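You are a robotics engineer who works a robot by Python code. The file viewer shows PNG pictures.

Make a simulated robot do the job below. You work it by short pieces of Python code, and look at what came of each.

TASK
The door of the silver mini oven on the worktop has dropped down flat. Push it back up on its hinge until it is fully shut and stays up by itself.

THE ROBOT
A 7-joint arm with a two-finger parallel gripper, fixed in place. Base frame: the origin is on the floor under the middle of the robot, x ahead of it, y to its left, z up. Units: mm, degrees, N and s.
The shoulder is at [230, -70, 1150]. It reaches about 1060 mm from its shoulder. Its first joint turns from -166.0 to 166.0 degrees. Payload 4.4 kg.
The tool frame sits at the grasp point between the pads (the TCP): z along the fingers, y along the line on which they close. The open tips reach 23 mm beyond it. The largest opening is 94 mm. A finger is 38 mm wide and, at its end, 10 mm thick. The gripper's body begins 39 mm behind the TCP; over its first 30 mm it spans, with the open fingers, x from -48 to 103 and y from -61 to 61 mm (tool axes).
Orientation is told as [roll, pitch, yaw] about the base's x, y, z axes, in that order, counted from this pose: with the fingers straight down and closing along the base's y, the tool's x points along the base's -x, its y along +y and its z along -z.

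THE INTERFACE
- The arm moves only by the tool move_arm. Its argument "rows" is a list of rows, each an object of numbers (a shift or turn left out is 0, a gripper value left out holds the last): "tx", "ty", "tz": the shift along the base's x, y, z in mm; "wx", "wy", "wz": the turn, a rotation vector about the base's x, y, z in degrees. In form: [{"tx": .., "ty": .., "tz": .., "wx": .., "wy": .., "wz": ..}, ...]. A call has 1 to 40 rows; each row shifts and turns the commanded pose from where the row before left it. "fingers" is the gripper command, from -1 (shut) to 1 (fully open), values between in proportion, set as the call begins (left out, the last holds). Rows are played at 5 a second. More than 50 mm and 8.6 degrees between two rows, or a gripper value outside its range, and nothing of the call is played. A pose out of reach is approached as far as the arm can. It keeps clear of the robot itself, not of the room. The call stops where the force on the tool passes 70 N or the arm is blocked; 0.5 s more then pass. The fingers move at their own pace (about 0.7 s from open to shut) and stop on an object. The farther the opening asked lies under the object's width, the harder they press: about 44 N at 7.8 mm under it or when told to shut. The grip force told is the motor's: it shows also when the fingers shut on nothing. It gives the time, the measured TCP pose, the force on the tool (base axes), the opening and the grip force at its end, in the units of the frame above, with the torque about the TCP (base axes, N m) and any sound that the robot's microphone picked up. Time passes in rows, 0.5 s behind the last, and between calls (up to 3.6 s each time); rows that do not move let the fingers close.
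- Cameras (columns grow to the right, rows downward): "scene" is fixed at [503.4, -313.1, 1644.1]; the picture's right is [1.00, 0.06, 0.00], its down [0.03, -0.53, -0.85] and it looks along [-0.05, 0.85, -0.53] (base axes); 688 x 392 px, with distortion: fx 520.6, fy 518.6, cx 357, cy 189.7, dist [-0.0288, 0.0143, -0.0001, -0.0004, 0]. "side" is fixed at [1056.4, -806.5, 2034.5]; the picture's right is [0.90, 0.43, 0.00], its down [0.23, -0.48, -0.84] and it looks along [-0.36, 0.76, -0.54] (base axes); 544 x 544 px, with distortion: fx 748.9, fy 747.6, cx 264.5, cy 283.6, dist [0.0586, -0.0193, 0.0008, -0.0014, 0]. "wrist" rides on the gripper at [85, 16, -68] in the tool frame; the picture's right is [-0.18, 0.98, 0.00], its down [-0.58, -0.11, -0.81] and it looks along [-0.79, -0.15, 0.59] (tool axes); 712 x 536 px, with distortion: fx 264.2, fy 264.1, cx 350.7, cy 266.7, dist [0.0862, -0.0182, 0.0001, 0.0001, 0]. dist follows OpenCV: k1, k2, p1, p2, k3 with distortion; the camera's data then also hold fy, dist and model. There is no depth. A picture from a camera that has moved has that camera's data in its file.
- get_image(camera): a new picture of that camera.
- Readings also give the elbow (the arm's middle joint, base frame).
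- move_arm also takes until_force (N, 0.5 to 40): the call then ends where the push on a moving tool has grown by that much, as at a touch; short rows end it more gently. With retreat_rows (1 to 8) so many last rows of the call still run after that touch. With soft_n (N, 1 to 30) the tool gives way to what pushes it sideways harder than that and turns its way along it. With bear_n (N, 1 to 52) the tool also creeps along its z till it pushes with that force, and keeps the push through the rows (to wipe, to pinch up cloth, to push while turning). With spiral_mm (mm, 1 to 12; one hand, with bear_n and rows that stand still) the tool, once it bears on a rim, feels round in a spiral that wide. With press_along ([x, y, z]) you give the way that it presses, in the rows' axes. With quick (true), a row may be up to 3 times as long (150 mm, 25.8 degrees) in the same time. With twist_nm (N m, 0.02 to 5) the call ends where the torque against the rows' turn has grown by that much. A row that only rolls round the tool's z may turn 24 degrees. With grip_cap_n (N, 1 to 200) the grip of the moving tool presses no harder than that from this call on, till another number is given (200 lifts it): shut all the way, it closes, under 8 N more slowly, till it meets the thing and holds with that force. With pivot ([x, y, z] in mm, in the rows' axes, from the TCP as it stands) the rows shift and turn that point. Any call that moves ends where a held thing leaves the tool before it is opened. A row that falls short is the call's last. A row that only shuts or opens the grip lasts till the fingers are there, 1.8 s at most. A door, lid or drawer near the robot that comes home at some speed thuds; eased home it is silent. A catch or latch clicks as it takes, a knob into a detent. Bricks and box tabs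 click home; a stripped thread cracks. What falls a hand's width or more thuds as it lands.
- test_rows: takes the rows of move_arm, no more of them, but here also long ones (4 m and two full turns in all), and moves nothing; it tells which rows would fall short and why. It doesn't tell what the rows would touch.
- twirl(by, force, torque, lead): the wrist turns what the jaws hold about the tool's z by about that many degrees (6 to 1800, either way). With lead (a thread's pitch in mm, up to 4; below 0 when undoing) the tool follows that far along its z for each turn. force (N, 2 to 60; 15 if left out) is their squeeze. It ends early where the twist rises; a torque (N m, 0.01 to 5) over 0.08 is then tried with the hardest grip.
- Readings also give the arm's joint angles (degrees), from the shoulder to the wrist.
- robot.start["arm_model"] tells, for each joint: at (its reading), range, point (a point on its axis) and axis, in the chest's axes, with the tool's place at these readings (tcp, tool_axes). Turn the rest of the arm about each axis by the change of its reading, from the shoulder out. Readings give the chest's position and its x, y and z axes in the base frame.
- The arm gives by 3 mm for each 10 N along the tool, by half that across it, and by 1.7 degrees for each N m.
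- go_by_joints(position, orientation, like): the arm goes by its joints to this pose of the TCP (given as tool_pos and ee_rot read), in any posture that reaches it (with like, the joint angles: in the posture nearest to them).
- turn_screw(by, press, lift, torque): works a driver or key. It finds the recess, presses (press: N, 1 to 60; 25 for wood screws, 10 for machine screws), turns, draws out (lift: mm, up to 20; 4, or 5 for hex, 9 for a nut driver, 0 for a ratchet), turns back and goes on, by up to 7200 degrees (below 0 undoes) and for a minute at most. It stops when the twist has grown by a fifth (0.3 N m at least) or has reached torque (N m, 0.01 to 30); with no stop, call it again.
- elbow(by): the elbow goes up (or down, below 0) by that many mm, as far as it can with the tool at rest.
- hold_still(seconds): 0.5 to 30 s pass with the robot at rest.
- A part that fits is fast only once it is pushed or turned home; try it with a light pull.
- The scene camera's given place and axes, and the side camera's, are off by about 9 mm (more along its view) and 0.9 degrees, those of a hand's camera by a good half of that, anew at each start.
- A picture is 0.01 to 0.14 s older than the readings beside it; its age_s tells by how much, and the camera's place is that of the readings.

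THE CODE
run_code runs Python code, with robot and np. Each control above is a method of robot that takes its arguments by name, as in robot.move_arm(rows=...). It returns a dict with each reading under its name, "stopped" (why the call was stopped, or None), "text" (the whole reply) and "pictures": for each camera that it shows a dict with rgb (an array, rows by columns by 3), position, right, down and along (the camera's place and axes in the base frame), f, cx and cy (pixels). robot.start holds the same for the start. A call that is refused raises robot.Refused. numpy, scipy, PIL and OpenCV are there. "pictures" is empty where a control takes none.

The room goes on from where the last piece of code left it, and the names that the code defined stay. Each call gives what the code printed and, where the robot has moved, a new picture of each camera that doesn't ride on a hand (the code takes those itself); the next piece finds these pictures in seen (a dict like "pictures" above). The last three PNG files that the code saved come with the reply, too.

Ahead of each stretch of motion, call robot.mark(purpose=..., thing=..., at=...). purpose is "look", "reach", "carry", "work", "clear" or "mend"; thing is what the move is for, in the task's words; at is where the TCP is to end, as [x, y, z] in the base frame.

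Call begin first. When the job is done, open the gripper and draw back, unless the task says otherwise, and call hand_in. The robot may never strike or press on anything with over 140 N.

Request:
begin()

```text
The code runs in /workdir/runs/start0.
t: 0.0
tool_pos: [123.0, 456.9, 1360.7]
ee_rot: [0.1, 0.0, 0.1]
force: [0.6, 0.0, -0.4]
torque: [-0.01, -0.03, -0.01]
opening: 94.1
gripper_force: 0.1
joint angles: [-101.5, 10.5, 0.2, 94.0, 0.0, 75.5, 101.7]
elbow: [203.8, 53.7, 1599.3]
chest position: [230.4, 0.4, 1149.0]
chest axes: [[1.0, 0.0, -0.0007], [0.0, 1.0, -0.0004], [0.0007, 0.0004, 1.0]]
at 0 s; pictures: scene, side
```

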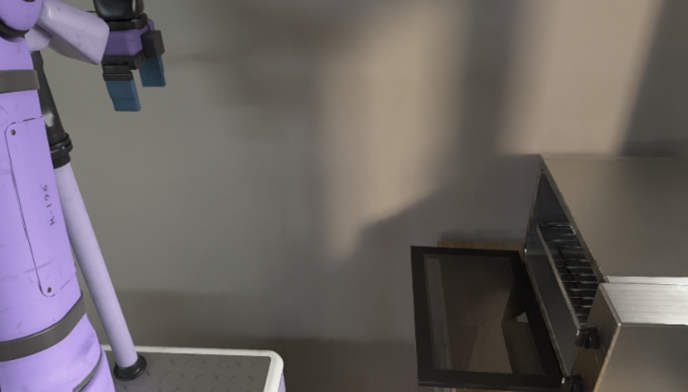

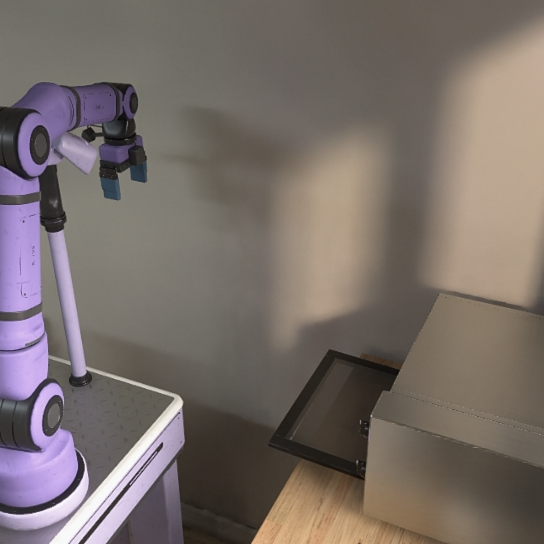

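```python
import cv2, json
from PIL import Image
print(robot.start.keys())
print(robot.start['arm_model'])
P={}
for c in ['scene','side','wrist']:
    r=robot.get_image(camera=c)
    p=r['pictures'][c]; P[c]=p
    print(c,{k:v for k,v in p.items() if k!='rgb'})
def crop(p,box,s,name,gamma=0.7):
    a=p['rgb'].astype(np.float32)/255
    a=(a**gamma*255).astype(np.uint8)
    im=Image.fromarray(a).crop(box); im=im.resize((im.width*s,im.height*s),Image.BICUBIC); im.save(name)
crop(P['scene'],(390,130,688,392),4,'a.png')
crop(P['side'],(244,270,544,544),4,'b.png')
Image.fromarray(P['wrist']['rgb']).save('c.png')
```

```text
dict_keys(['stopped', 'text', 't', 'tool_pos', 'ee_rot', 'force', 'torque', 'opening', 'gripper_force', 'joint angles', 'elbow', 'chest position', 'chest axes', 'pictures', 'arm_model'])
{'at': [-101.5, 10.53, 0.17, 94.0, -0.04, 75.46, 101.67], 'range': [[-164.0, 164.0], [-84.0, 118.0], [-147.0, 147.0], [2.0, 147.0], [-164.0, 164.0], [-115.0, 115.0], [-172.0, 172.0]], 'point': [[-0.7, -70.4, -159.6], [-0.8, -70.5, 0.4], [-6.0, -45.5, 138.0], [-26.4, 53.1, 451.4], [-54.5, 188.8, 458.7], [-109.5, 455.5, 388.2], [-109.4, 455.5, 318.2]], 'axis': [[0.0007, 0.0004, -1.0], [-0.9799, -0.1993, -0.0008], [-0.0371, 0.1786, 0.9832], [-0.9793, -0.2022, -0.0002], [-0.1957, 0.9481, -0.2506], [-0.9793, -0.2024, -0.0008], [0.0007, 0.0005, -1.0]], 'slides': [False, False, False, False, False, False, False], 'tcp': [-109.4, 455.6, 211.2], 'tool_axes': [[-1.0, -0.0001, -0.0007], [-0.0001, 1.0, 0.0005], [0.0007, 0.0005, -1.0]]}
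scene {'position': array([ 503.4, -313.1, 1644.1]), 'right': array([0.9984, 0.0561, 0.    ]), 'down': array([ 0.0298, -0.5309, -0.8469]), 'along': array([-0.0475,  0.8456, -0.5317]), 'f': 520.6, 'cx': 357.0, 'cy': 189.7, 'fy': 518.6, 'dist': array([-0.0288,  0.0143, -0.0001, -0.0004,  0.    ]), 'model': 'radial', 'age_s': 0.078}
side {'position': array([1056.4, -806.5, 2034.5]), 'right': array([0.9046, 0.4262, 0.    ]), 'down': array([ 0.2284, -0.4847, -0.8444]), 'along': array([-0.3599,  0.7638, -0.5358]), 'f': 748.9, 'cx': 264.5, 'cy': 283.6, 'fy': 747.6, 'dist': array([ 0.0586, -0.0193,  0.0008, -0.0014,  0.    ]), 'model': 'radial', 'age_s': 0.067}
wrist {'position': array([  37.7,  473.9, 1428.9]), 'right': array([1.824e-01, 9.832e-01, 3.000e-04]), 'down': array([ 0.5829, -0.1084,  0.8053]), 'along': array([ 0.7918, -0.1467, -0.5929]), 'f': 264.2, 'cx': 350.7, 'cy': 266.7, 'fy': 264.1, 'dist': array([ 0.0862, -0.0182,  0.0001,  0.0001,  0.    ]), 'model': 'radial', 'age_s': 0.079}
at 0 s; pictures: a.png, b.png, c.png
```

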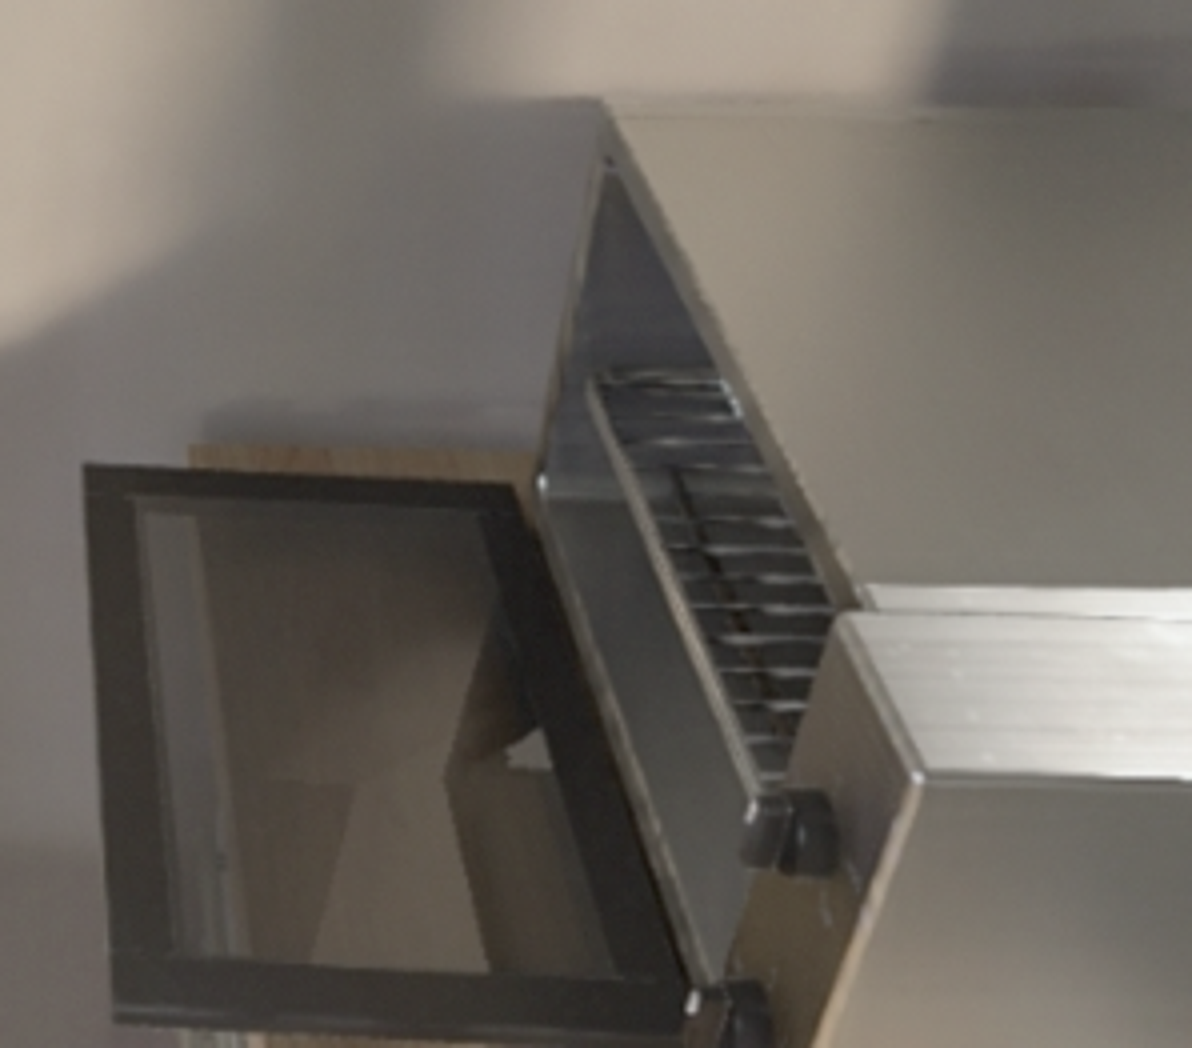

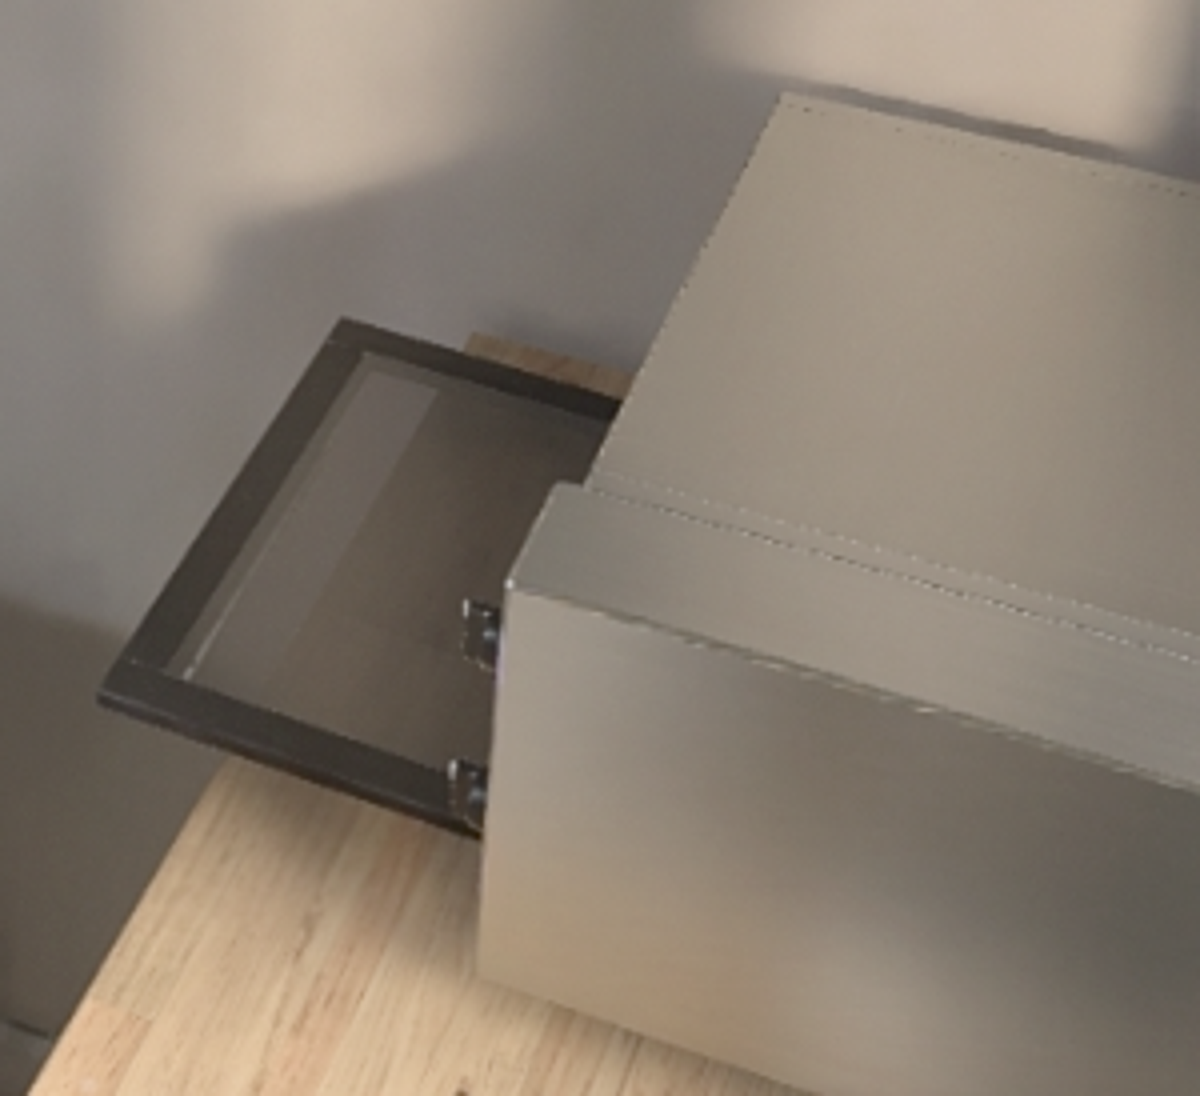

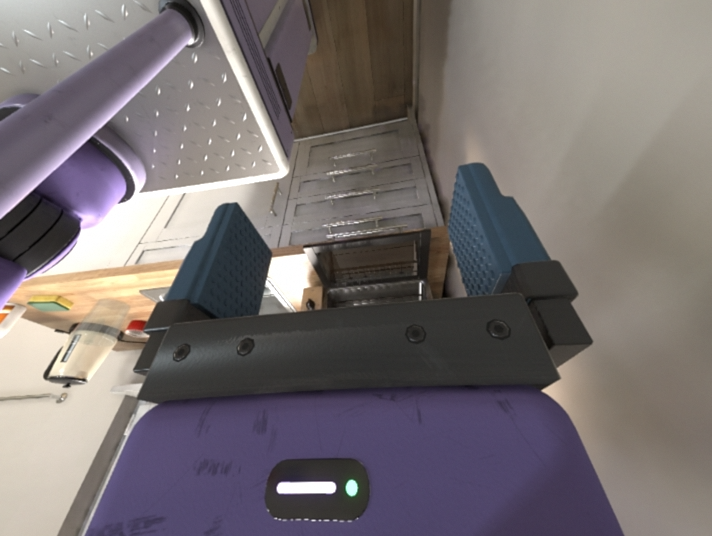

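```python
def ray(p,uv):
    K=np.array([[p['f'],0,p['cx']],[0,p.get('fy',p['f']),p['cy']],[0,0,1]])
    n=cv2.undistortPoints(np.array([[uv]],float),K,np.array(p['dist']))[0,0]
    d=n[0]*p['right']+n[1]*p['down']+p['along']
    return np.array(p['position']),d/np.linalg.norm(d)
def tri(*obs):
    A=np.zeros((3,3));b=np.zeros(3);R=[ray(p,uv) for p,uv in obs]
    for o,d in R:
        M=np.eye(3)-np.outer(d,d);A+=M;b+=M@o
    x=np.linalg.solve(A,b)
    return x.round(1),[round(float(np.linalg.norm(np.cross(x-o,d))),1) for o,d in R]
def proj(p,X):
    X=np.atleast_2d(np.array(X,float))-p['position']
    C=np.stack([X@p['right'],X@p['down'],X@p['along']],1)
    K=np.array([[p['f'],0,p['cx']],[0,p.get('fy',p['f']),p['cy']],[0,0,1]])
    return cv2.projectPoints(C,np.zeros(3),np.zeros(3),K,np.array(p['dist']))[0][:,0]
def onplane(p,uv,ax,v):
    o,d=ray(p,uv);return (o+d*(v-o[ax])/d[ax]).round(1)
sc=lambda u,v:(P['scene'],((u+.5)/4-.5+390,(v+.5)/4-.5+130))
si=lambda u,v:(P['side'],((u+.5)/4-.5+244,(v+.5)/4-.5+270))
pts={'door far':(sc(84,464),si(343,318)),'door near':(sc(113,1010),si(97,692)),'top far':(sc(600,100),si(783,93)),'panel1':(sc(843,615),si(556,485)),'panel2':(sc(918,775),si(511,583)),'worktop':(sc(190,446),si(472,333)),'knob1':(sc(752,805),si(466,604)),'knob2':(sc(694,998),si(452,765)),'win far':(sc(130,497),si(364,352)),'win near':(sc(170,957),si(165,672))}
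for k,v in pts.items():
    x,e=tri(*v);print(k,x,e,proj(P['wrist'],x).round(1))
crop(P['wrist'],(280,200,470,330),6,'c.png')
crop(P['scene'],(80,0,200,130),6,'a.png')
crop(P['side'],(70,100,190,220),6,'b.png')
tp=np.array(robot.start['tool_pos'])
for c,o in (('scene',(80,0)),('side',(70,100))):
    print(c,[((proj(P[c],tp+[dx,dy,-23])[0]-o+.5)*6).round() for dy in (-57,-47,47,57) for dx in (-19,19)])
```

```text
door far [571.8 603.  913.2] [9.5, 9.5] [[435.1 222.3]]
door near [571.8 247.2 907.9] [6.7, 6.7] [[307.2 237.7]]
top far [ 814.6  603.4 1149.3] [11.4, 11.4] [[445.5 342. ]]
panel1 [ 806.3  230.4 1151.9] [8.7, 8.7] [[317.9 349.6]]
panel2 [ 808.   162.5 1147.8] [7.4, 7.4] [[296.8 350. ]]
worktop [637.6 661.4 883. ] [9.9, 9.9] [[452.7 228.4]]
knob1 [ 778.9  198.8 1093.5] [7.3, 7.3] [[307.1 328.4]]
knob2 [779.9 197.6 992.5] [7.1, 7.1] [[309.9 299.9]]
win far [595.9 576.  913.2] [9.0, 9.0] [[424.1 230. ]]
win near [597.6 276.5 907.1] [6.5, 6.5] [[319.5 242.2]]
scene [array([245., 625.]), array([391., 628.]), array([262., 610.]), array([407., 612.]), array([408., 481.]), array([540., 483.]), array([422., 468.]), array([553., 471.])]
side [array([213., 517.]), array([301., 536.]), array([229., 506.]), array([317., 525.]), array([374., 412.]), array([459., 430.]), array([389., 402.]), array([473., 420.])]
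at 0 s; pictures: c.png, a.png, b.png
```

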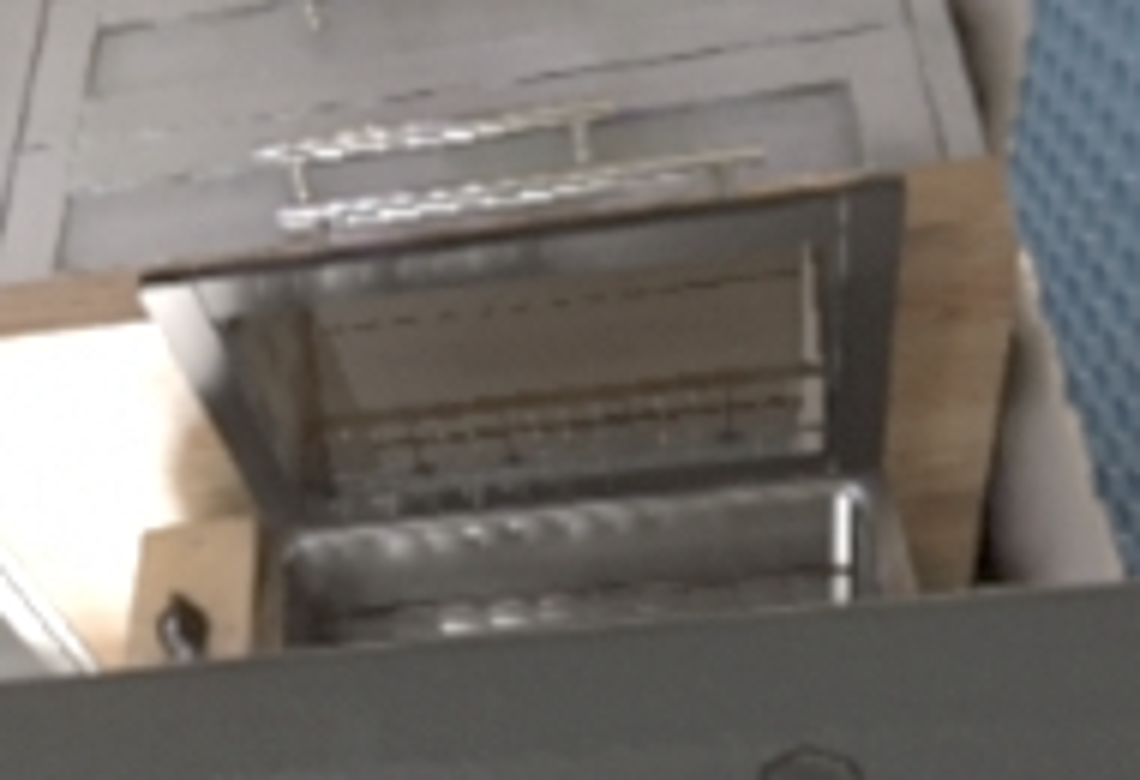

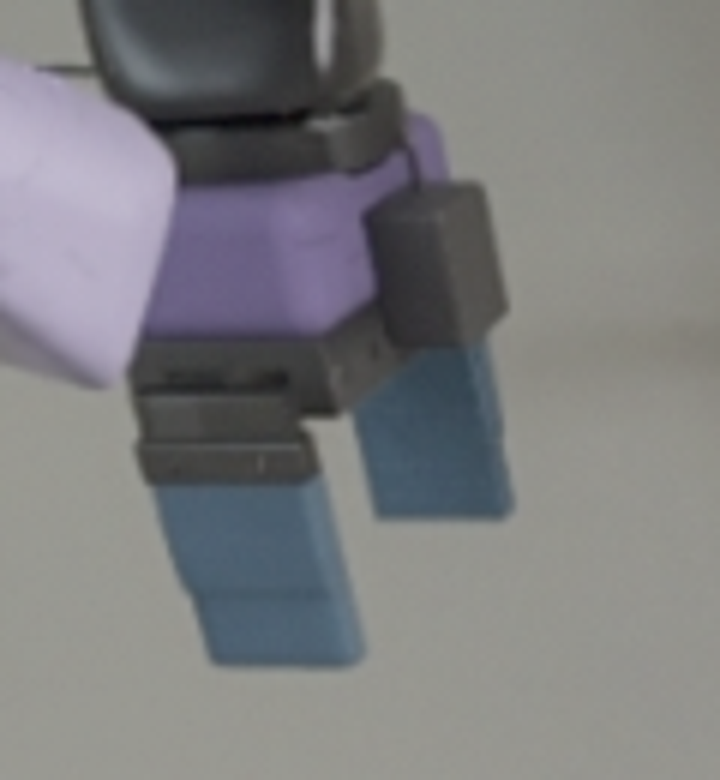

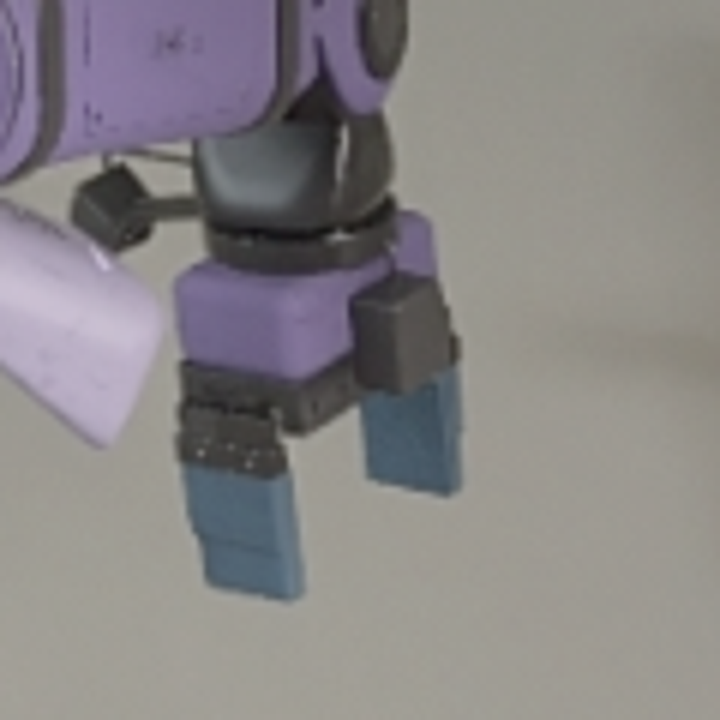

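```python
from scipy.optimize import least_squares
from scipy.spatial.transform import Rotation as Ro
def cp(o,s): return lambda u,v:((u+.5)/s-.5+o[0],(v+.5)/s-.5+o[1])
a=cp((80,0),6);b=cp((70,100),6);w=cp((280,200),6)
known=[('scene',P['scene'],tp+[-19,-57,-23],a(210,665)),('scene',P['scene'],tp+[19,-57,-23],a(355,669)),('scene',P['scene'],tp+[-19,47,-23],a(375,519)),('scene',P['scene'],tp+[19,47,-23],a(506,521)),
('side',P['side'],tp+[-19,-57,-23],b(205,586)),('side',P['side'],tp+[19,-57,-23],b(291,604)),('side',P['side'],tp+[-19,47,-23],b(366,479)),('side',P['side'],tp+[19,47,-23],b(450,497))]
obs={k:[('scene',)+v[0],('side',)+v[1]] for k,v in pts.items()}
obs['door far'].append(('wrist',P['wrist'],w(905,180)))
obs['door near'].append(('wrist',P['wrist'],w(139,288)))
def adj(name,p,x):
    i=['scene','side','wrist'].index(name)*6
    B=np.stack([p['right'],p['down'],p['along']],1)
    B2=B@Ro.from_rotvec(np.radians(x[i+3:i+6])).as_matrix()
    q=dict(p);q['position']=p['position']+B@x[i:i+3];q['right'],q['down'],q['along']=B2.T
    return q
def solve():
    keys=list(obs)
    X0=np.concatenate([tri(*[(o[1],o[2]) for o in obs[k]])[0] for k in keys])
    sig=np.array([4.5,4.5,8,.55,.55,.55]*2+[2.5,2.5,4.5,.3,.3,.3])
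    def res(x):
        r=list(x[:18]/sig)
        for n,p,X,uv in known: r+=list((proj(adj(n,p,x),X)[0]-uv)/0.8)
        D={}
        for j,k in enumerate(keys):
            X=x[18+3*j:21+3*j];D[k]=X
            for n,p,uv in obs[k]: r+=list((proj(adj(n,p,x),X)[0]-uv)/0.7)
        r+=[(D['door far'][2]-D['door near'][2])/1,(D['top far'][2]-D['panel2'][2])/2,(D['win far'][2]-D['win near'][2])/1]
        return np.array(r)
    s=least_squares(res,np.r_[np.zeros(18),X0])
    cov=np.linalg.inv(s.jac.T@s.jac);sd=np.sqrt(np.diag(cov))
    print('cost',s.cost,s.x[:18].round(2).reshape(3,6))
    for j,k in enumerate(keys):print(k,s.x[18+3*j:21+3*j].round(1),sd[18+3*j:21+3*j].round(1))
    return s.x[:18],{k:s.x[18+3*j:21+3*j] for j,k in enumerate(keys)}
cal,D=solve()
S=adj('scene',P['scene'],cal);Si=adj('side',P['side'],cal);W=adj('wrist',P['wrist'],cal)
zd=D['door far'][2]
print('door hinge-side far corner',onplane(S,sc(514,484)[1],1,D['door far'][1]),onplane(S,sc(514,484)[1],2,zd))
print('oven floor front far',onplane(S,sc(541,484)[1],0,D['top far'][0]))
print('door near bottom',onplane(S,sc(114,1024)[1],1,D['door near'][1]),onplane(Si,si(100,706)[1],1,D['door near'][1]))
print('panel bottom',onplane(Si,si(477,975)[1],1,D['panel2'][1]))
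for z in (860,880):print('worktop edge',onplane(Si,si(228,757)[1],2,z),onplane(Si,si(30,1092)[1],2,z))
print('cart corner',tri((S,(280,353)),(Si,(183,397)),(W,(287,174))))
crop(P['scene'],(405,320,485,392),12,'a.png',0.5)
crop(P['side'],(260,400,340,480),12,'b.png',0.5)
```

```text
cost 8.038872231659454 [[ 5.71 -3.61  2.26  0.19  0.04  0.74]
 [-0.73 -3.21  0.33  0.7   0.1   0.26]
 [ 0.63  0.76 -3.08 -0.08  0.08  0.31]]
door far [573.9 591.  941.5] [2.7 4.5 3.9]
door near [573.2 237.3 941.5] [2.8 3.5 3.9]
top far [ 815.5  599.4 1165.4] [3.1 6.1 4.1]
panel1 [ 804.1  226.9 1168.9] [3.  4.4 4. ]
panel2 [ 805.   159.1 1165.1] [3.  4.  3.9]
worktop [638.8 650.3 910.8] [3.1 8.3 6.7]
knob1 [ 776.2  194.5 1112.8] [3.  4.4 4.2]
knob2 [ 776.2  193.1 1014.6] [3.2 4.5 4.8]
win far [597.7 566.8 939.9] [2.9 6.4 5.2]
win near [598.  266.  939.8] [2.9 4.8 5.2]
door hinge-side far corner [807.2 591.  934.8] [804.5 582.6 941.5]
oven floor front far [815.5 573.1 949.3]
door near bottom [573.6 237.3 932.4] [574.7 237.3 931.8]
panel bottom [806.  159.1 923.2]
worktop edge [622.5 299.  860. ] [621.2  56.9 860. ]
worktop edge [629.8 280.2 880. ] [628.6  42.2 880. ]
cart corner (array([342. , 285.2, 944.2]), [0.6, 0.6, 0.1])
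at 0 s; pictures: a.png, b.png
```

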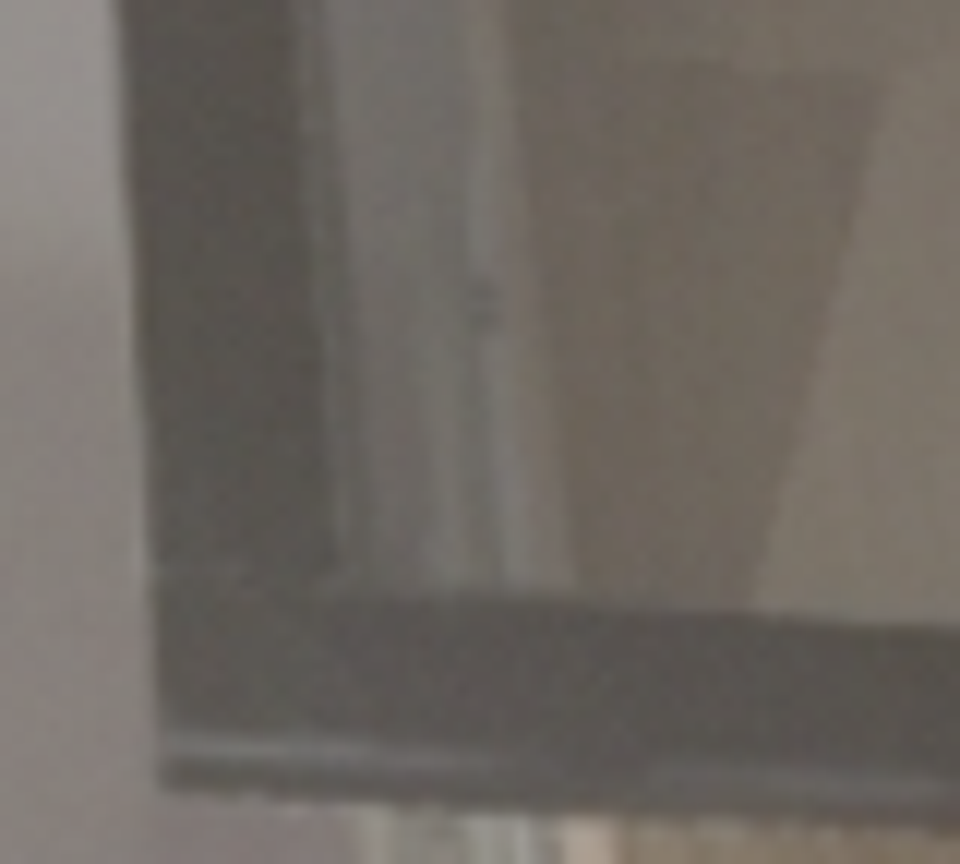

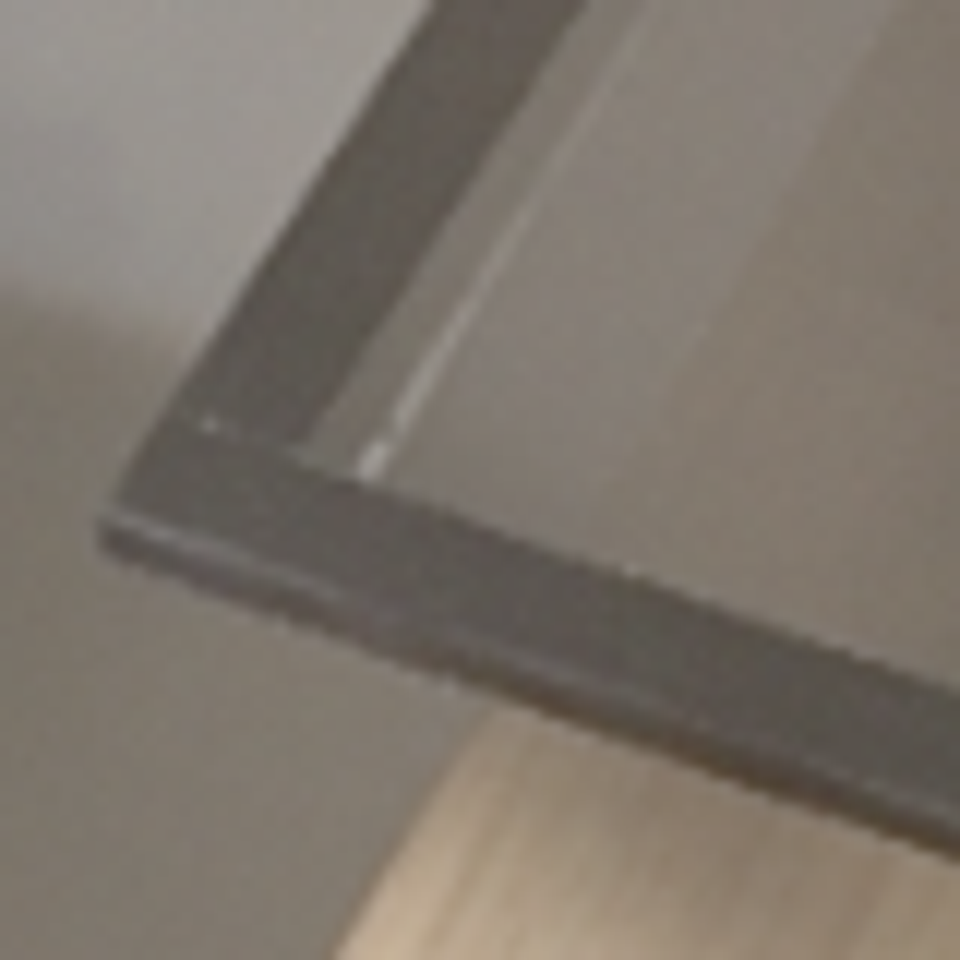

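```python
b2=cp((260,400),12)
print('handle near end',tri((Si,b2(372,470)),(W,w(282,217))))
for x in (580,590,600):print(x,onplane(W,w(280,217),0,x),onplane(W,w(762,153),0,x))
print('wall',onplane(Si,si(472,333)[1],2,908))
R0=np.diag([-1.,1,-1])
def Rof(rpy): return Ro.from_euler('xyz',rpy,degrees=True)
def mkrows(p0,r0,poses):
    rows=[];p=np.array(p0,float);r=Rof(r0)
    for q,rq in poses:
        rq=rq if isinstance(rq,Ro) else Rof(rq)
        d=np.array(q)-p;wv=(rq*r.inv()).as_rotvec(degrees=True)
        rows.append(dict(zip(['tx','ty','tz','wx','wy','wz'],map(float,np.r_[d,wv]))));p=np.array(q,float);r=rq
    return rows
p0=np.array(robot.start['tool_pos']);r0=np.array(robot.start['ee_rot'])
pre=np.array([505,420,895.]);rpre=np.array([0,-72,0.])
N=24
def ease(n):
    v=np.minimum(np.minimum(np.arange(1,n+1),np.arange(n,0,-1)),4).astype(float);return np.cumsum(v)/v.sum()
c1=np.array([400,440,1080.])
poses=[((1-s)**2*p0+2*s*(1-s)*c1+s*s*pre,r0+(rpre-r0)*s) for s in ease(N)]
rows=mkrows(p0,r0,poses)
print(max(np.linalg.norm([r['tx'],r['ty'],r['tz']]) for r in rows))
print(robot.test_rows(rows=rows)['text'])
more=[([585,420,865],[0,-72,0]),([590,420,1000],[0,-55,0]),([660,420,1110],[0,-35,0]),([740,420,1155],[0,-18,0])]
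print(robot.test_rows(rows=mkrows(p0,r0,poses+more)))
```

```text
handle near end (array([591.3, 305. , 897.5]), [4.6, 4.6])
580 [580.  303.5 903.6] [580.  532.9 904.7]
590 [590.  300.4 893.9] [590. 534. 895.]
600 [600.  297.2 884.2] [600.  535.1 885.3]
wall [637.8 653.9 908. ]
35.885527802454305
every row is in reach
{'stopped': None, 'text': 'every row is in reach', 'every row is in reach': '', 'pictures': {}}
at 0 s; pictures: scene, side
```

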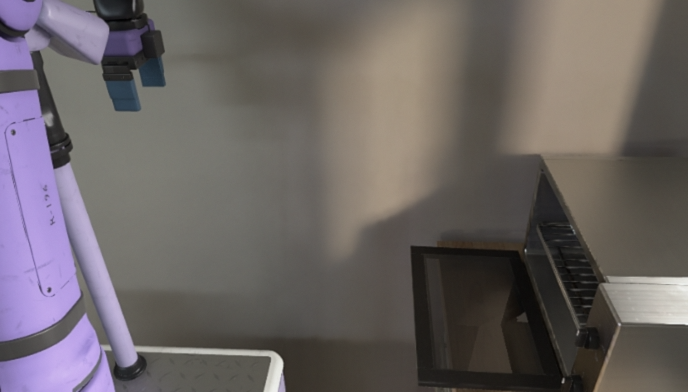

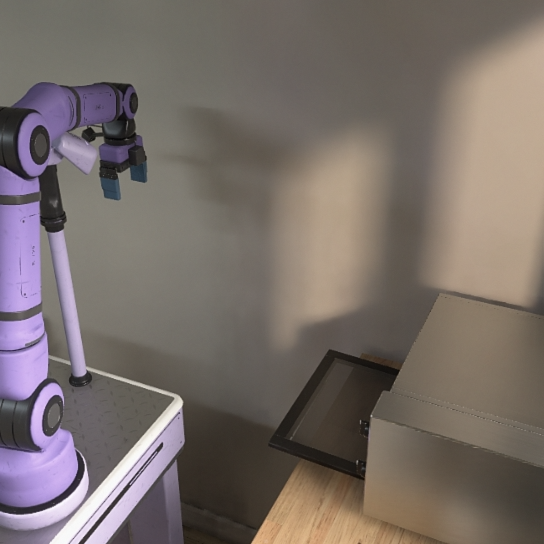

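```python
print('pole base',tri((S,(130,368)),(Si,(81,379))));print('pole joint',tri((S,(57,150)),(Si,(53,220))));print('housing',tri((S,(98,64)),(Si,(87,174))))
print('cart edge',onplane(S,(200,348),2,944),onplane(S,(265,351),2,944))
for x in (615,630):print('drawer handle',onplane(W,w(430,135),0,x))
M=robot.start['arm_model'];ch=np.array(robot.start['chest position'])
def fk(q):
    R=np.eye(3);t=np.zeros(3);ps=[]
    for i in range(7):
        p=np.array(M['point'][i]);ps.append(R@p+t+ch)
        Ri=Ro.from_rotvec(np.array(M['axis'][i])*np.radians(q[i]-M['at'][i])).as_matrix()
        t=R@(p-Ri@p)+t;R=R@Ri
    return R@np.array(M['tcp'])+t+ch,Ro.from_matrix(R),np.array(ps)
def ik(p,r,q0):
    f=lambda q:np.r_[fk(q)[0]-p,(fk(q)[1]*Rof(r).inv()).as_rotvec(degrees=True)*3,(q-q0)*0.05]
    return least_squares(f,q0).x
pre=np.array([520,435,877.]);rpre=np.array([0,-76,0.])
c1=np.array([400,450,1050.])
poses=[((1-s)**2*p0+2*s*(1-s)*c1+s*s*pre,r0+(rpre-r0)*s) for s in ease(22)]
q=np.array(M['at'])
for i,(p,r) in enumerate(poses+more):
    q=ik(np.array(p),r,q)
    if i%3==0 or i>20:print(np.round(p),q.round(),fk(q)[2][3:6].round().tolist())
```

```text
pole base (array([ 97.1, 243.6, 943.4]), [0.5, 0.5])
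pole joint (array([ 136.4,  199.1, 1378.1]), [2.8, 2.8])
housing (array([ 170.3,  275. , 1452.4]), [0.7, 0.7])
cart edge [201.4 289.9 944. ] [315.  288.3 944. ]
drawer handle [615.  371.4 825.4]
drawer handle [630.  368.7 809.7]
[ 130.  457. 1353.] [-101.   11.   -0.   95.   -1.   74.  101.] [[205.0, 54.0, 1600.0], [178.0, 190.0, 1605.0], [127.0, 456.0, 1530.0]]
[ 193.  455. 1281.] [-100.   12.   -3.  104.  -10.   66.  101.] [[208.0, 66.0, 1597.0], [191.0, 203.0, 1577.0], [162.0, 455.0, 1456.0]]
[ 270.  452. 1192.] [-100.   17.   -8.  112.  -24.   54.  107.] [[206.0, 104.0, 1584.0], [204.0, 233.0, 1533.0], [204.0, 452.0, 1356.0]]
[ 339.  449. 1110.] [-102.   25.  -16.  118.  -41.   44.  119.] [[193.0, 162.0, 1554.0], [207.0, 276.0, 1477.0], [240.0, 449.0, 1257.0]]
[ 401.  446. 1035.] [-106.   37.  -26.  120.  -58.   37.  136.] [[160.0, 235.0, 1498.0], [195.0, 328.0, 1401.0], [273.0, 445.0, 1158.0]]
[454. 442. 967.] [-110.   52.  -35.  118.  -71.   33.  155.] [[119.0, 305.0, 1407.0], [176.0, 376.0, 1302.0], [304.0, 441.0, 1060.0]]
[500. 437. 905.] [-111.   68.  -40.  114.  -79.   34.  170.] [[95.0, 354.0, 1296.0], [169.0, 409.0, 1192.0], [334.0, 437.0, 966.0]]
[520. 435. 877.] [-111.   75.  -41.  111.  -79.   37.  174.] [[93.0, 368.0, 1241.0], [171.0, 418.0, 1138.0], [348.0, 435.0, 920.0]]
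[585 420 865] [-105.   77.  -43.  110.  -90.   30.  181.] [[141.0, 383.0, 1229.0], [229.0, 423.0, 1129.0], [417.0, 420.0, 920.0]]
[ 590  420 1000] [-98.  51. -41. 116. -83.  22. 153.] [[202.0, 311.0, 1421.0], [284.0, 372.0, 1327.0], [445.0, 420.0, 1101.0]]
[ 660  420 1110] [-64.  31. -11. 106. -48.  32.  95.] [[357.0, 178.0, 1526.0], [431.0, 273.0, 1459.0], [558.0, 420.0, 1255.0]]
[ 740  420 1155] [-42.  35.   7.  88. -24.  47.  62.] [[447.0, 135.0, 1510.0], [535.0, 236.0, 1474.0], [685.0, 420.0, 1323.0]]
at 0 s; pictures: none, as the robot has not moved
```

```python
from scipy.spatial.transform import Slerp
def ori(tilt,psi): return Ro.from_euler('y',tilt,degrees=True)*Ro.from_euler('z',psi,degrees=True)*Ro.from_euler('y',-90,degrees=True)
def ik(p,R,q0):
    def f(q):
        a_,b_,_=fk(q);return np.r_[a_-p,(b_*R.inv()).as_rotvec(degrees=True)*3,(q-q0)*0.05]
    return least_squares(f,q0).x
pole=np.r_[np.linspace([97,244,943],[146,188,1485],30),np.linspace([146,188,1500],[170,275,1452],6)]
def clear(q):
    t,_,ps=fk(q);L=np.concatenate([np.linspace(ps[i],ps[i+1],15) for i in range(1,6)])
    dp=np.linalg.norm(L[:,None]-pole[None],axis=2).min()
    dc=np.linalg.norm(np.maximum(L-[342,290,944],0),axis=1).min()
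    return round(dp),round(dc)
for psi,y in ((0,430),(15,440),(22,450),(30,460)):
    pre=np.array([530,y,885.]);c1=np.array([520,y,1250.])
    sl=Slerp([0,1],Ro.concatenate([Rof(r0),ori(16,psi)]))
    q=np.array(M['at']);out=[]
    for s in ease(22):
        q=ik((1-s)**2*p0+2*s*(1-s)*c1+s*s*pre,sl(min(s,1)),q);out.append(clear(q))
    print(psi,out[::3],q.round(),fk(q)[2][3].round())
```

```text
0 [(108, 205), (108, 205), (102, 205), (105, 205), (89, 205), (34, 205), (55, 155), (56, 139)] [-102.   68.  -32.  113.  -88.   45.  177.] [ 157.  370. 1292.]
15 [(108, 205), (107, 205), (101, 205), (106, 205), (90, 205), (45, 205), (81, 126), (84, 106)] [ -96.   65.  -25.  117. -116.   54.  194.] [ 203.  368. 1314.]
22 [(108, 205), (107, 205), (101, 205), (107, 205), (88, 205), (61, 205), (98, 119), (101, 98)] [ -92.   64.  -22.  119. -126.   59.  198.] [ 230.  366. 1320.]
30 [(108, 205), (107, 205), (101, 205), (108, 205), (85, 205), (85, 205), (118, 111), (123, 90)] [ -87.   63.  -18.  120. -137.   66.  201.] [ 265.  362. 1326.]
at 0 s; pictures: none, as the robot has not moved
```

```python
def ikE(p,R,q0,ex):
    def f(q):
        a_,b_,ps=fk(q);return np.r_[a_-p,(b_*R.inv()).as_rotvec(degrees=True)*3,(ps[3][0]-ex)*0.3]
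    return least_squares(f,q0).x
H=np.array([807.,933.]);bar=np.array([590.,895.])
def pushpose(th,tilt,psi,y,gap=0,along=6,rb=5):
    c,s=np.cos(np.radians(th)),np.sin(np.radians(th));d=bar-H
    B=H+[c*d[0]+s*d[1],-s*d[0]+c*d[1]]
    t=np.radians(tilt);u=np.array([np.cos(t),-np.sin(t)]);n=np.array([np.sin(t),np.cos(t)])
    T=B-along*u-(19+rb+gap)*n
    return np.array([T[0],y,T[1]]),ori(tilt,psi)
qs=np.array(M['at'])
for psi,y,ex in ((0,420,380),(0,420,440),(10,420,420)):
    pre=np.array([515,y,890.])
    q1=ikE(pre,ori(15,psi),np.array([-70,65,0,115,70,-70,0.]),ex)
    print('---',psi,ex,q1.round(1),fk(q1)[2][3].round())
    for s in np.linspace(0,1,11):
        q=qs+(q1-qs)*s;t,R_,ps=fk(q);print(round(s,1),t.round(),R_.apply([0,0,-1]).round(2),clear(q))
    q=q1
    for th in range(0,91,5):
        p,R_=pushpose(th,15+th*0.55,psi,y);q=ik(p,R_,q)
        if th%30==0:print(th,p.round(),q.round(),fk(q)[2][3].round(),clear(q))
```

```text
--- 0 380 [-68.5  61.    9.7 114.8  74.2 -81.9  -7. ] [ 380.  330. 1340.]
0.0 [ 121.  456. 1360.] [ 0.  0. -1.] (108, 205)
0.1 [ 115.  511. 1300.] [-0.14  0.13 -0.98] (91, 205)
0.2 [ 123.  562. 1244.] [-0.22  0.28 -0.93] (79, 205)
0.3 [ 147.  606. 1190.] [-0.23  0.44 -0.87] (72, 205)
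0.4 [ 189.  638. 1137.] [-0.15  0.58 -0.8 ] (72, 205)
0.5 [ 245.  653. 1084.] [ 0.01  0.68 -0.74] (85, 205)
0.6 [ 310.  647. 1031.] [ 0.23  0.69 -0.68] (105, 205)
0.7 [378. 617. 982.] [ 0.47  0.62 -0.62] (126, 205)
0.8 [439. 565. 940.] [ 0.7   0.46 -0.54] (159, 205)
0.9 [486. 497. 908.] [ 0.87  0.24 -0.43] (179, 169)
1.0 [515. 420. 890.] [ 0.97 -0.   -0.26] (196, 128)
0 [578. 420. 873.] [-65.  63.   7. 111.  69. -78.  -8.] [ 412.  324. 1324.] (214, 142)
30 [582. 420. 991.] [-57.  44.  13. 117.  77. -61. -25.] [ 415.  233. 1455.] (227, 205)
60 [ 644.  420. 1090.] [-44.  34.  20. 110. 100. -46. -58.] [ 430.  142. 1516.] (256, 205)
90 [ 745.  420. 1145.] [-27.  38.  32.  91. 127. -50. -96.] [ 500.   91. 1496.] (299, 205)
--- 0 440 [-59.1  63.2  20.7 114.8  69.3 -91.  -10. ] [ 440.  310. 1325.]
0.0 [ 121.  456. 1360.] [ 0.  0. -1.] (108, 205)
0.1 [ 116.  515. 1298.] [-0.14  0.14 -0.98] (91, 205)
0.2 [ 125.  568. 1241.] [-0.22  0.3  -0.93] (80, 205)
0.3 [ 151.  613. 1187.] [-0.23  0.47 -0.85] (76, 205)
0.4 [ 195.  645. 1134.] [-0.15  0.62 -0.77] (83, 205)
0.5 [ 253.  660. 1082.] [ 0.02  0.71 -0.7 ] (104, 205)
0.6 [ 320.  652. 1030.] [ 0.24  0.73 -0.64] (133, 205)
0.7 [387. 620. 981.] [ 0.49  0.65 -0.58] (163, 205)
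0.8 [447. 566. 940.] [ 0.71  0.48 -0.51] (192, 205)
0.9 [490. 496. 908.] [ 0.88  0.25 -0.41] (212, 166)
1.0 [515. 420. 890.] [ 0.97 -0.   -0.26] (231, 127)
0 [578. 420. 873.] [-55.  65.  17. 111.  64. -87. -12.] [ 469.  298. 1312.] (245, 142)
30 [582. 420. 991.] [-46.  47.  26. 117.  74. -70. -27.] [ 469.  209. 1440.] (260, 205)
60 [ 644.  420. 1090.] [-33.  37.  34. 110.  94. -54. -57.] [ 475.  117. 1502.] (285, 205)
90 [ 745.  420. 1145.] [-19.  42.  44.  91. 118. -56. -92.] [ 533.   67. 1479.] (309, 205)
--- 10 420 [-62.2  61.4  15.2 119.1  60.3 -86.6  -4.4] [ 420.  314. 1337.]
0.0 [ 121.  456. 1360.] [ 0.  0. -1.] (108, 205)
0.1 [ 121.  511. 1296.] [-0.12  0.13 -0.98] (91, 205)
0.2 [ 133.  561. 1236.] [-0.19  0.28 -0.94] (78, 205)
0.3 [ 160.  601. 1179.] [-0.2   0.44 -0.88] (73, 205)
0.4 [ 202.  629. 1125.] [-0.13  0.58 -0.81] (80, 205)
0.5 [ 256.  641. 1072.] [ 0.01  0.67 -0.74] (98, 205)
0.6 [ 318.  634. 1021.] [ 0.21  0.71 -0.67] (124, 205)
0.7 [382. 605. 975.] [ 0.44  0.67 -0.6 ] (150, 205)
0.8 [440. 556. 936.] [ 0.66  0.55 -0.52] (182, 188)
0.9 [486. 492. 907.] [ 0.84  0.37 -0.4 ] (202, 140)
1.0 [515. 420. 890.] [ 0.95  0.17 -0.25] (220, 98)
0 [578. 420. 873.] [-58.  63.  12. 115.  55. -82.  -5.] [ 451.  304. 1323.] (236, 120)
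30 [582. 420. 991.] [-50.  44.  19. 121.  63. -61. -18.] [ 444.  210. 1457.] (247, 193)
60 [ 644.  420. 1090.] [-39.  32.  23. 114.  87. -38. -48.] [ 438.  120. 1524.] (267, 205)
90 [ 745.  420. 1145.] [-20.  38.  39.  96. 123. -41. -94.] [ 513.   58. 1499.] (308, 205)
at 0 s; pictures: none, as the robot has not moved
```

```python
pre=np.array([518,418,893.])
q1=ikE(pre,ori(15,0),np.array([-62,63,15,115,70,-85,-9.]),410)
ss=np.linspace(0,1,21)
def qpath(c,s):
    c=c.reshape(2,7);return (1-s)**3*qs+3*s*(1-s)**2*c[0]+3*s*s*(1-s)*c[1]+s**3*q1
def cost(c):
    Q=[qpath(c,s) for s in ss];F=[fk(q) for q in Q];r=[]
    for i in range(20):
        r+=list((F[i+1][0]-F[i][0])/30)+list((F[i+1][1]*F[i][1].inv()).as_rotvec(degrees=True)/6)+list((Q[i+1]-Q[i])/np.array([6,12,5,12,9,15,15]))
    for t,_,ps in F:
        L=np.concatenate([np.linspace(ps[i],ps[i+1],15) for i in range(2,6)]+[np.linspace(ps[5],t,6)])
        dp=np.linalg.norm(L[:,None]-pole[None],axis=2).min()
        r.append(max(0,170-dp)/40)
    return np.array(r)
sol=least_squares(cost,np.r_[qs+(q1-qs)/3,qs+2*(q1-qs)/3],max_nfev=25)
off0=p0-fk(qs)[0]
poses=[];q=qs.copy()
for i,s in enumerate(ease(24)):
    qq=qpath(sol.x,s);t,R_,ps=fk(qq);poses.append((t+off0*(1-s),R_))
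    q=ik(t,R_,q)
    if i%2:print(i,t.round(),R_.as_euler('xyz',degrees=True).round(),qq.round(),clear(qq),'| minnorm',q.round(),clear(q))
rows=mkrows(p0,r0,poses)
print(max(np.linalg.norm([r['tx'],r['ty'],r['tz']]) for r in rows),max(np.linalg.norm([r['wx'],r['wy'],r['wz']]) for r in rows))
print(robot.test_rows(rows=rows)['text'])
zf=ori(15,0).apply([0,0,-1])
for sg in (1,-1):
    ex=[dict(zip(['wx','wy','wz'],map(float,zf*15*sg)))]*14
    print(sg,robot.test_rows(rows=rows+ex)['text'])
```

```text
1 [ 164.  461. 1354.] [2. 1. 1.] [-98.  10.  -1.  96.   1.  72.  96.] (113, 205) | minnorm [-98.  10.  -2.  96.   1.  72.  96.] (113, 205)
3 [ 245.  465. 1328.] [8. 3. 3.] [-90.   8.  -3. 102.   5.  63.  82.] (130, 205) | minnorm [-91.   8.  -5. 102.   5.  63.  82.] (130, 205)
5 [ 311.  464. 1284.] [15.  3.  5.] [-83.   9.  -4. 108.  10.  50.  68.] (146, 205) | minnorm [-85.   9.  -7. 108.  11.  50.  68.] (145, 205)
7 [ 356.  462. 1232.] [21.  0.  7.] [-78.  10.  -4. 115.  16.  36.  55.] (160, 205) | minnorm [-80.  11.  -7. 115.  17.  36.  54.] (159, 205)
9 [ 389.  460. 1174.] [27. -5.  7.] [-74.  14.  -3. 121.  23.  21.  43.] (167, 205) | minnorm [-74.  14.  -4. 121.  24.  21.  43.] (167, 205)
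11 [ 416.  455. 1117.] [ 30. -13.   5.] [-71.  19.  -2. 126.  31.   4.  32.] (171, 205) | minnorm [-70.  19.   0. 126.  25.   4.  38.] (174, 205)
13 [ 440.  445. 1063.] [ 30. -23.   1.] [-70.  25.   1. 129.  39. -13.  22.] (169, 205) | minnorm [-77.  25.  -7. 129.  27. -11.  35.] (148, 205)
15 [ 463.  433. 1015.] [ 28. -35.  -2.] [-68.  32.   4. 131.  47. -30.  13.] (174, 188) | minnorm [-85.  33. -16. 131.  35. -24.  30.] (111, 188)
17 [484. 422. 974.] [ 23. -47.  -4.] [-67.  40.   7. 129.  55. -48.   5.] (183, 149) | minnorm [-93.  42. -24. 129.  48. -33.  24.] (58, 149)
19 [500. 416. 937.] [ 16. -60.  -4.] [-66.  49.  10. 125.  63. -65.  -2.] (198, 117) | minnorm [-100.   53.  -29.  125.   64.  -39.   15.] (63, 117)
21 [513. 416. 907.] [  6. -71.  -2.] [-64.  58.  14. 119.  69. -80.  -6.] (209, 116) | minnorm [-101.   62.  -29.  119.   82.  -45.    3.] (58, 116)
23 [518. 418. 893.] [ -0. -75.   0.] [-64.  61.  15. 115.  72. -86.  -8.] (214, 126) | minnorm [-101.   65.  -28.  115.   90.  -49.   -2.] (60, 128)
46.29925081298902 7.598611880642054
every row is in reach
1 would fall short: row 38 (row 38: joint 6, 7 at its end (1 is at the shoulder); short by 1.0 mm and 14.0 degrees; another posture of the arm reaches the last pose)
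-1 every row is in reach
at 0 s; pictures: scene, side
```

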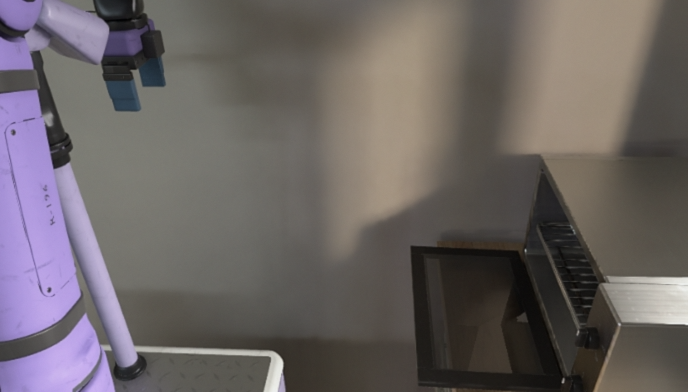

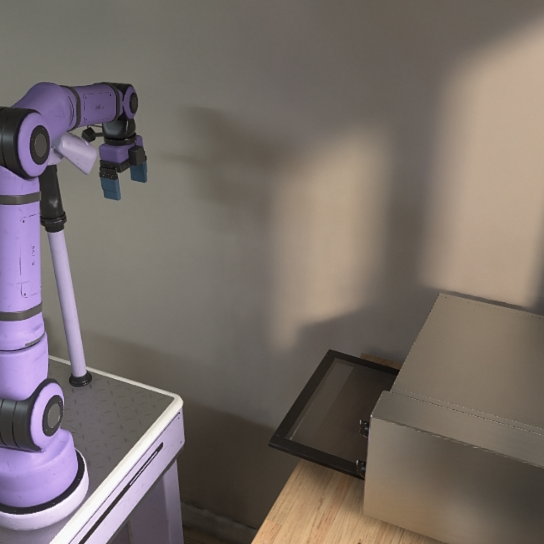

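```python
sm=ease(24)[9]
poses=[]
for s in np.cumsum([1,2,3,3,3,3,3,3,3,3,2])/29*sm:
    t,R_,ps=fk(qpath(sol.x,s));poses.append((t+off0*(1-s),R_))
rows=mkrows(p0,r0,poses)
robot.mark(purpose='reach',thing='door of the mini oven',at=[float(v) for v in poses[-1][0]])
r=robot.move_arm(rows=rows,fingers=-1)
print(r['text'])
qa=np.array(r['joint angles'])
for s in np.linspace(0,1,11):
    q=qa+(q1-qa)*s;t,R_,ps=fk(q);print(round(s,1),t.round(),R_.apply([0,0,-1]).round(2),clear(q))
W1=robot.get_image(camera='wrist')['pictures']['wrist'];Image.fromarray(W1['rgb']).save('c.png')
```

```text
t: 3.3
tool_pos: [389.7, 461.8, 1174.1]
ee_rot: [26.5, -4.6, 6.4]
force: [-0.4, -0.4, -0.3]
torque: [0.0, 0.01, -0.01]
opening: 0.0
gripper_force: 33.8
joint angles: [-75.2, 13.9, -4.7, 120.7, 23.8, 21.2, 43.0]
elbow: [271.2, 74.9, 1592.5]
joints allow a turn about the tool's z of: [160.0, -300.0]
chest position: [230.6, 0.4, 1149.0]
chest axes: [[1.0, 0.0, -0.0009], [0.0, 1.0, -0.0004], [0.0009, 0.0004, 1.0]]
0.0 [ 388.  460. 1174.] [ 0.02  0.45 -0.89] (165, 205)
0.1 [ 401.  490. 1145.] [ 0.1   0.52 -0.85] (163, 205)
0.2 [ 418.  513. 1115.] [ 0.19  0.57 -0.8 ] (159, 205)
0.3 [ 436.  528. 1085.] [ 0.3   0.6  -0.75] (159, 205)
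0.4 [ 456.  535. 1053.] [ 0.42  0.59 -0.69] (165, 205)
0.5 [ 475.  532. 1022.] [ 0.54  0.55 -0.64] (172, 205)
0.6 [492. 522. 992.] [ 0.66  0.48 -0.58] (180, 205)
0.7 [506. 504. 963.] [ 0.77  0.38 -0.52] (192, 185)
0.8 [516. 479. 936.] [ 0.86  0.26 -0.45] (199, 161)
0.9 [520. 450. 912.] [ 0.92  0.13 -0.36] (207, 141)
1.0 [518. 418. 893.] [ 0.97 -0.   -0.26] (214, 126)
at 3 s; pictures: scene, side, c.png
```

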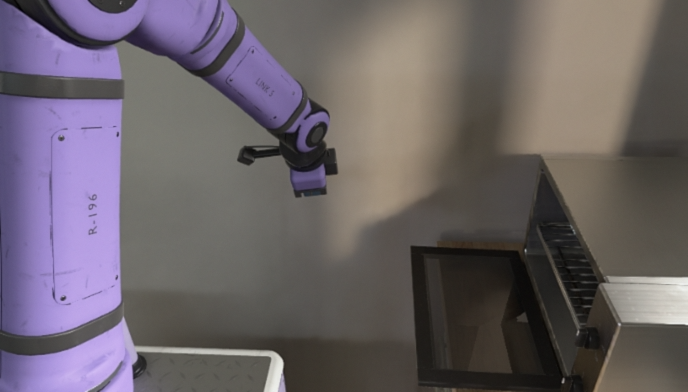

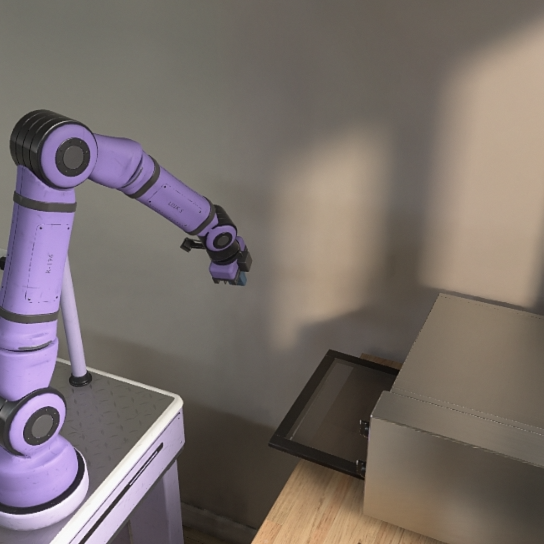

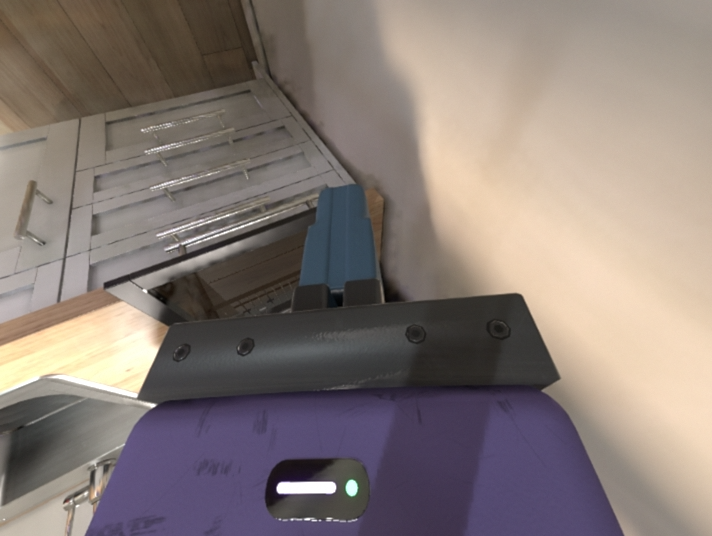

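```python
uv=proj(adj('wrist',W1,cal),D['door near'])[0];print(uv,proj(adj('wrist',W1,cal),[590,300,895]))
assert np.linalg.norm(uv-[104,287])<8
robot.mark(purpose='reach',thing='door of the mini oven',at=[520,418,888])
r=robot.go_by_joints(position=[520,418,888],orientation=[0,-75,0],like=[float(v) for v in q1])
print(r['text'])
W2=robot.get_image(camera='wrist')['pictures']['wrist'];crop(W2,(0,0,712,536),2,'c.png',0.8)
```

```text
[104.67107037 285.48502576] [[166.74125052 248.35460024]]
t: 6.6
tool_pos: [518.6, 418.0, 888.5]
ee_rot: [-0.5, -74.7, 0.6]
force: [0.1, 0.0, 0.5]
torque: [-0.03, 0.0, 0.01]
opening: 0.0
gripper_force: 34.1
joint angles: [-64.3, 61.7, 14.0, 115.0, 71.9, -85.2, -7.9]
elbow: [406.4, 320.6, 1337.1]
chest position: [230.8, 0.8, 1149.0]
chest axes: [[1.0, 0.0, -0.0011], [0.0, 1.0, -0.0008], [0.0011, 0.0008, 1.0]]
at 7 s; pictures: scene, side, c.png
```

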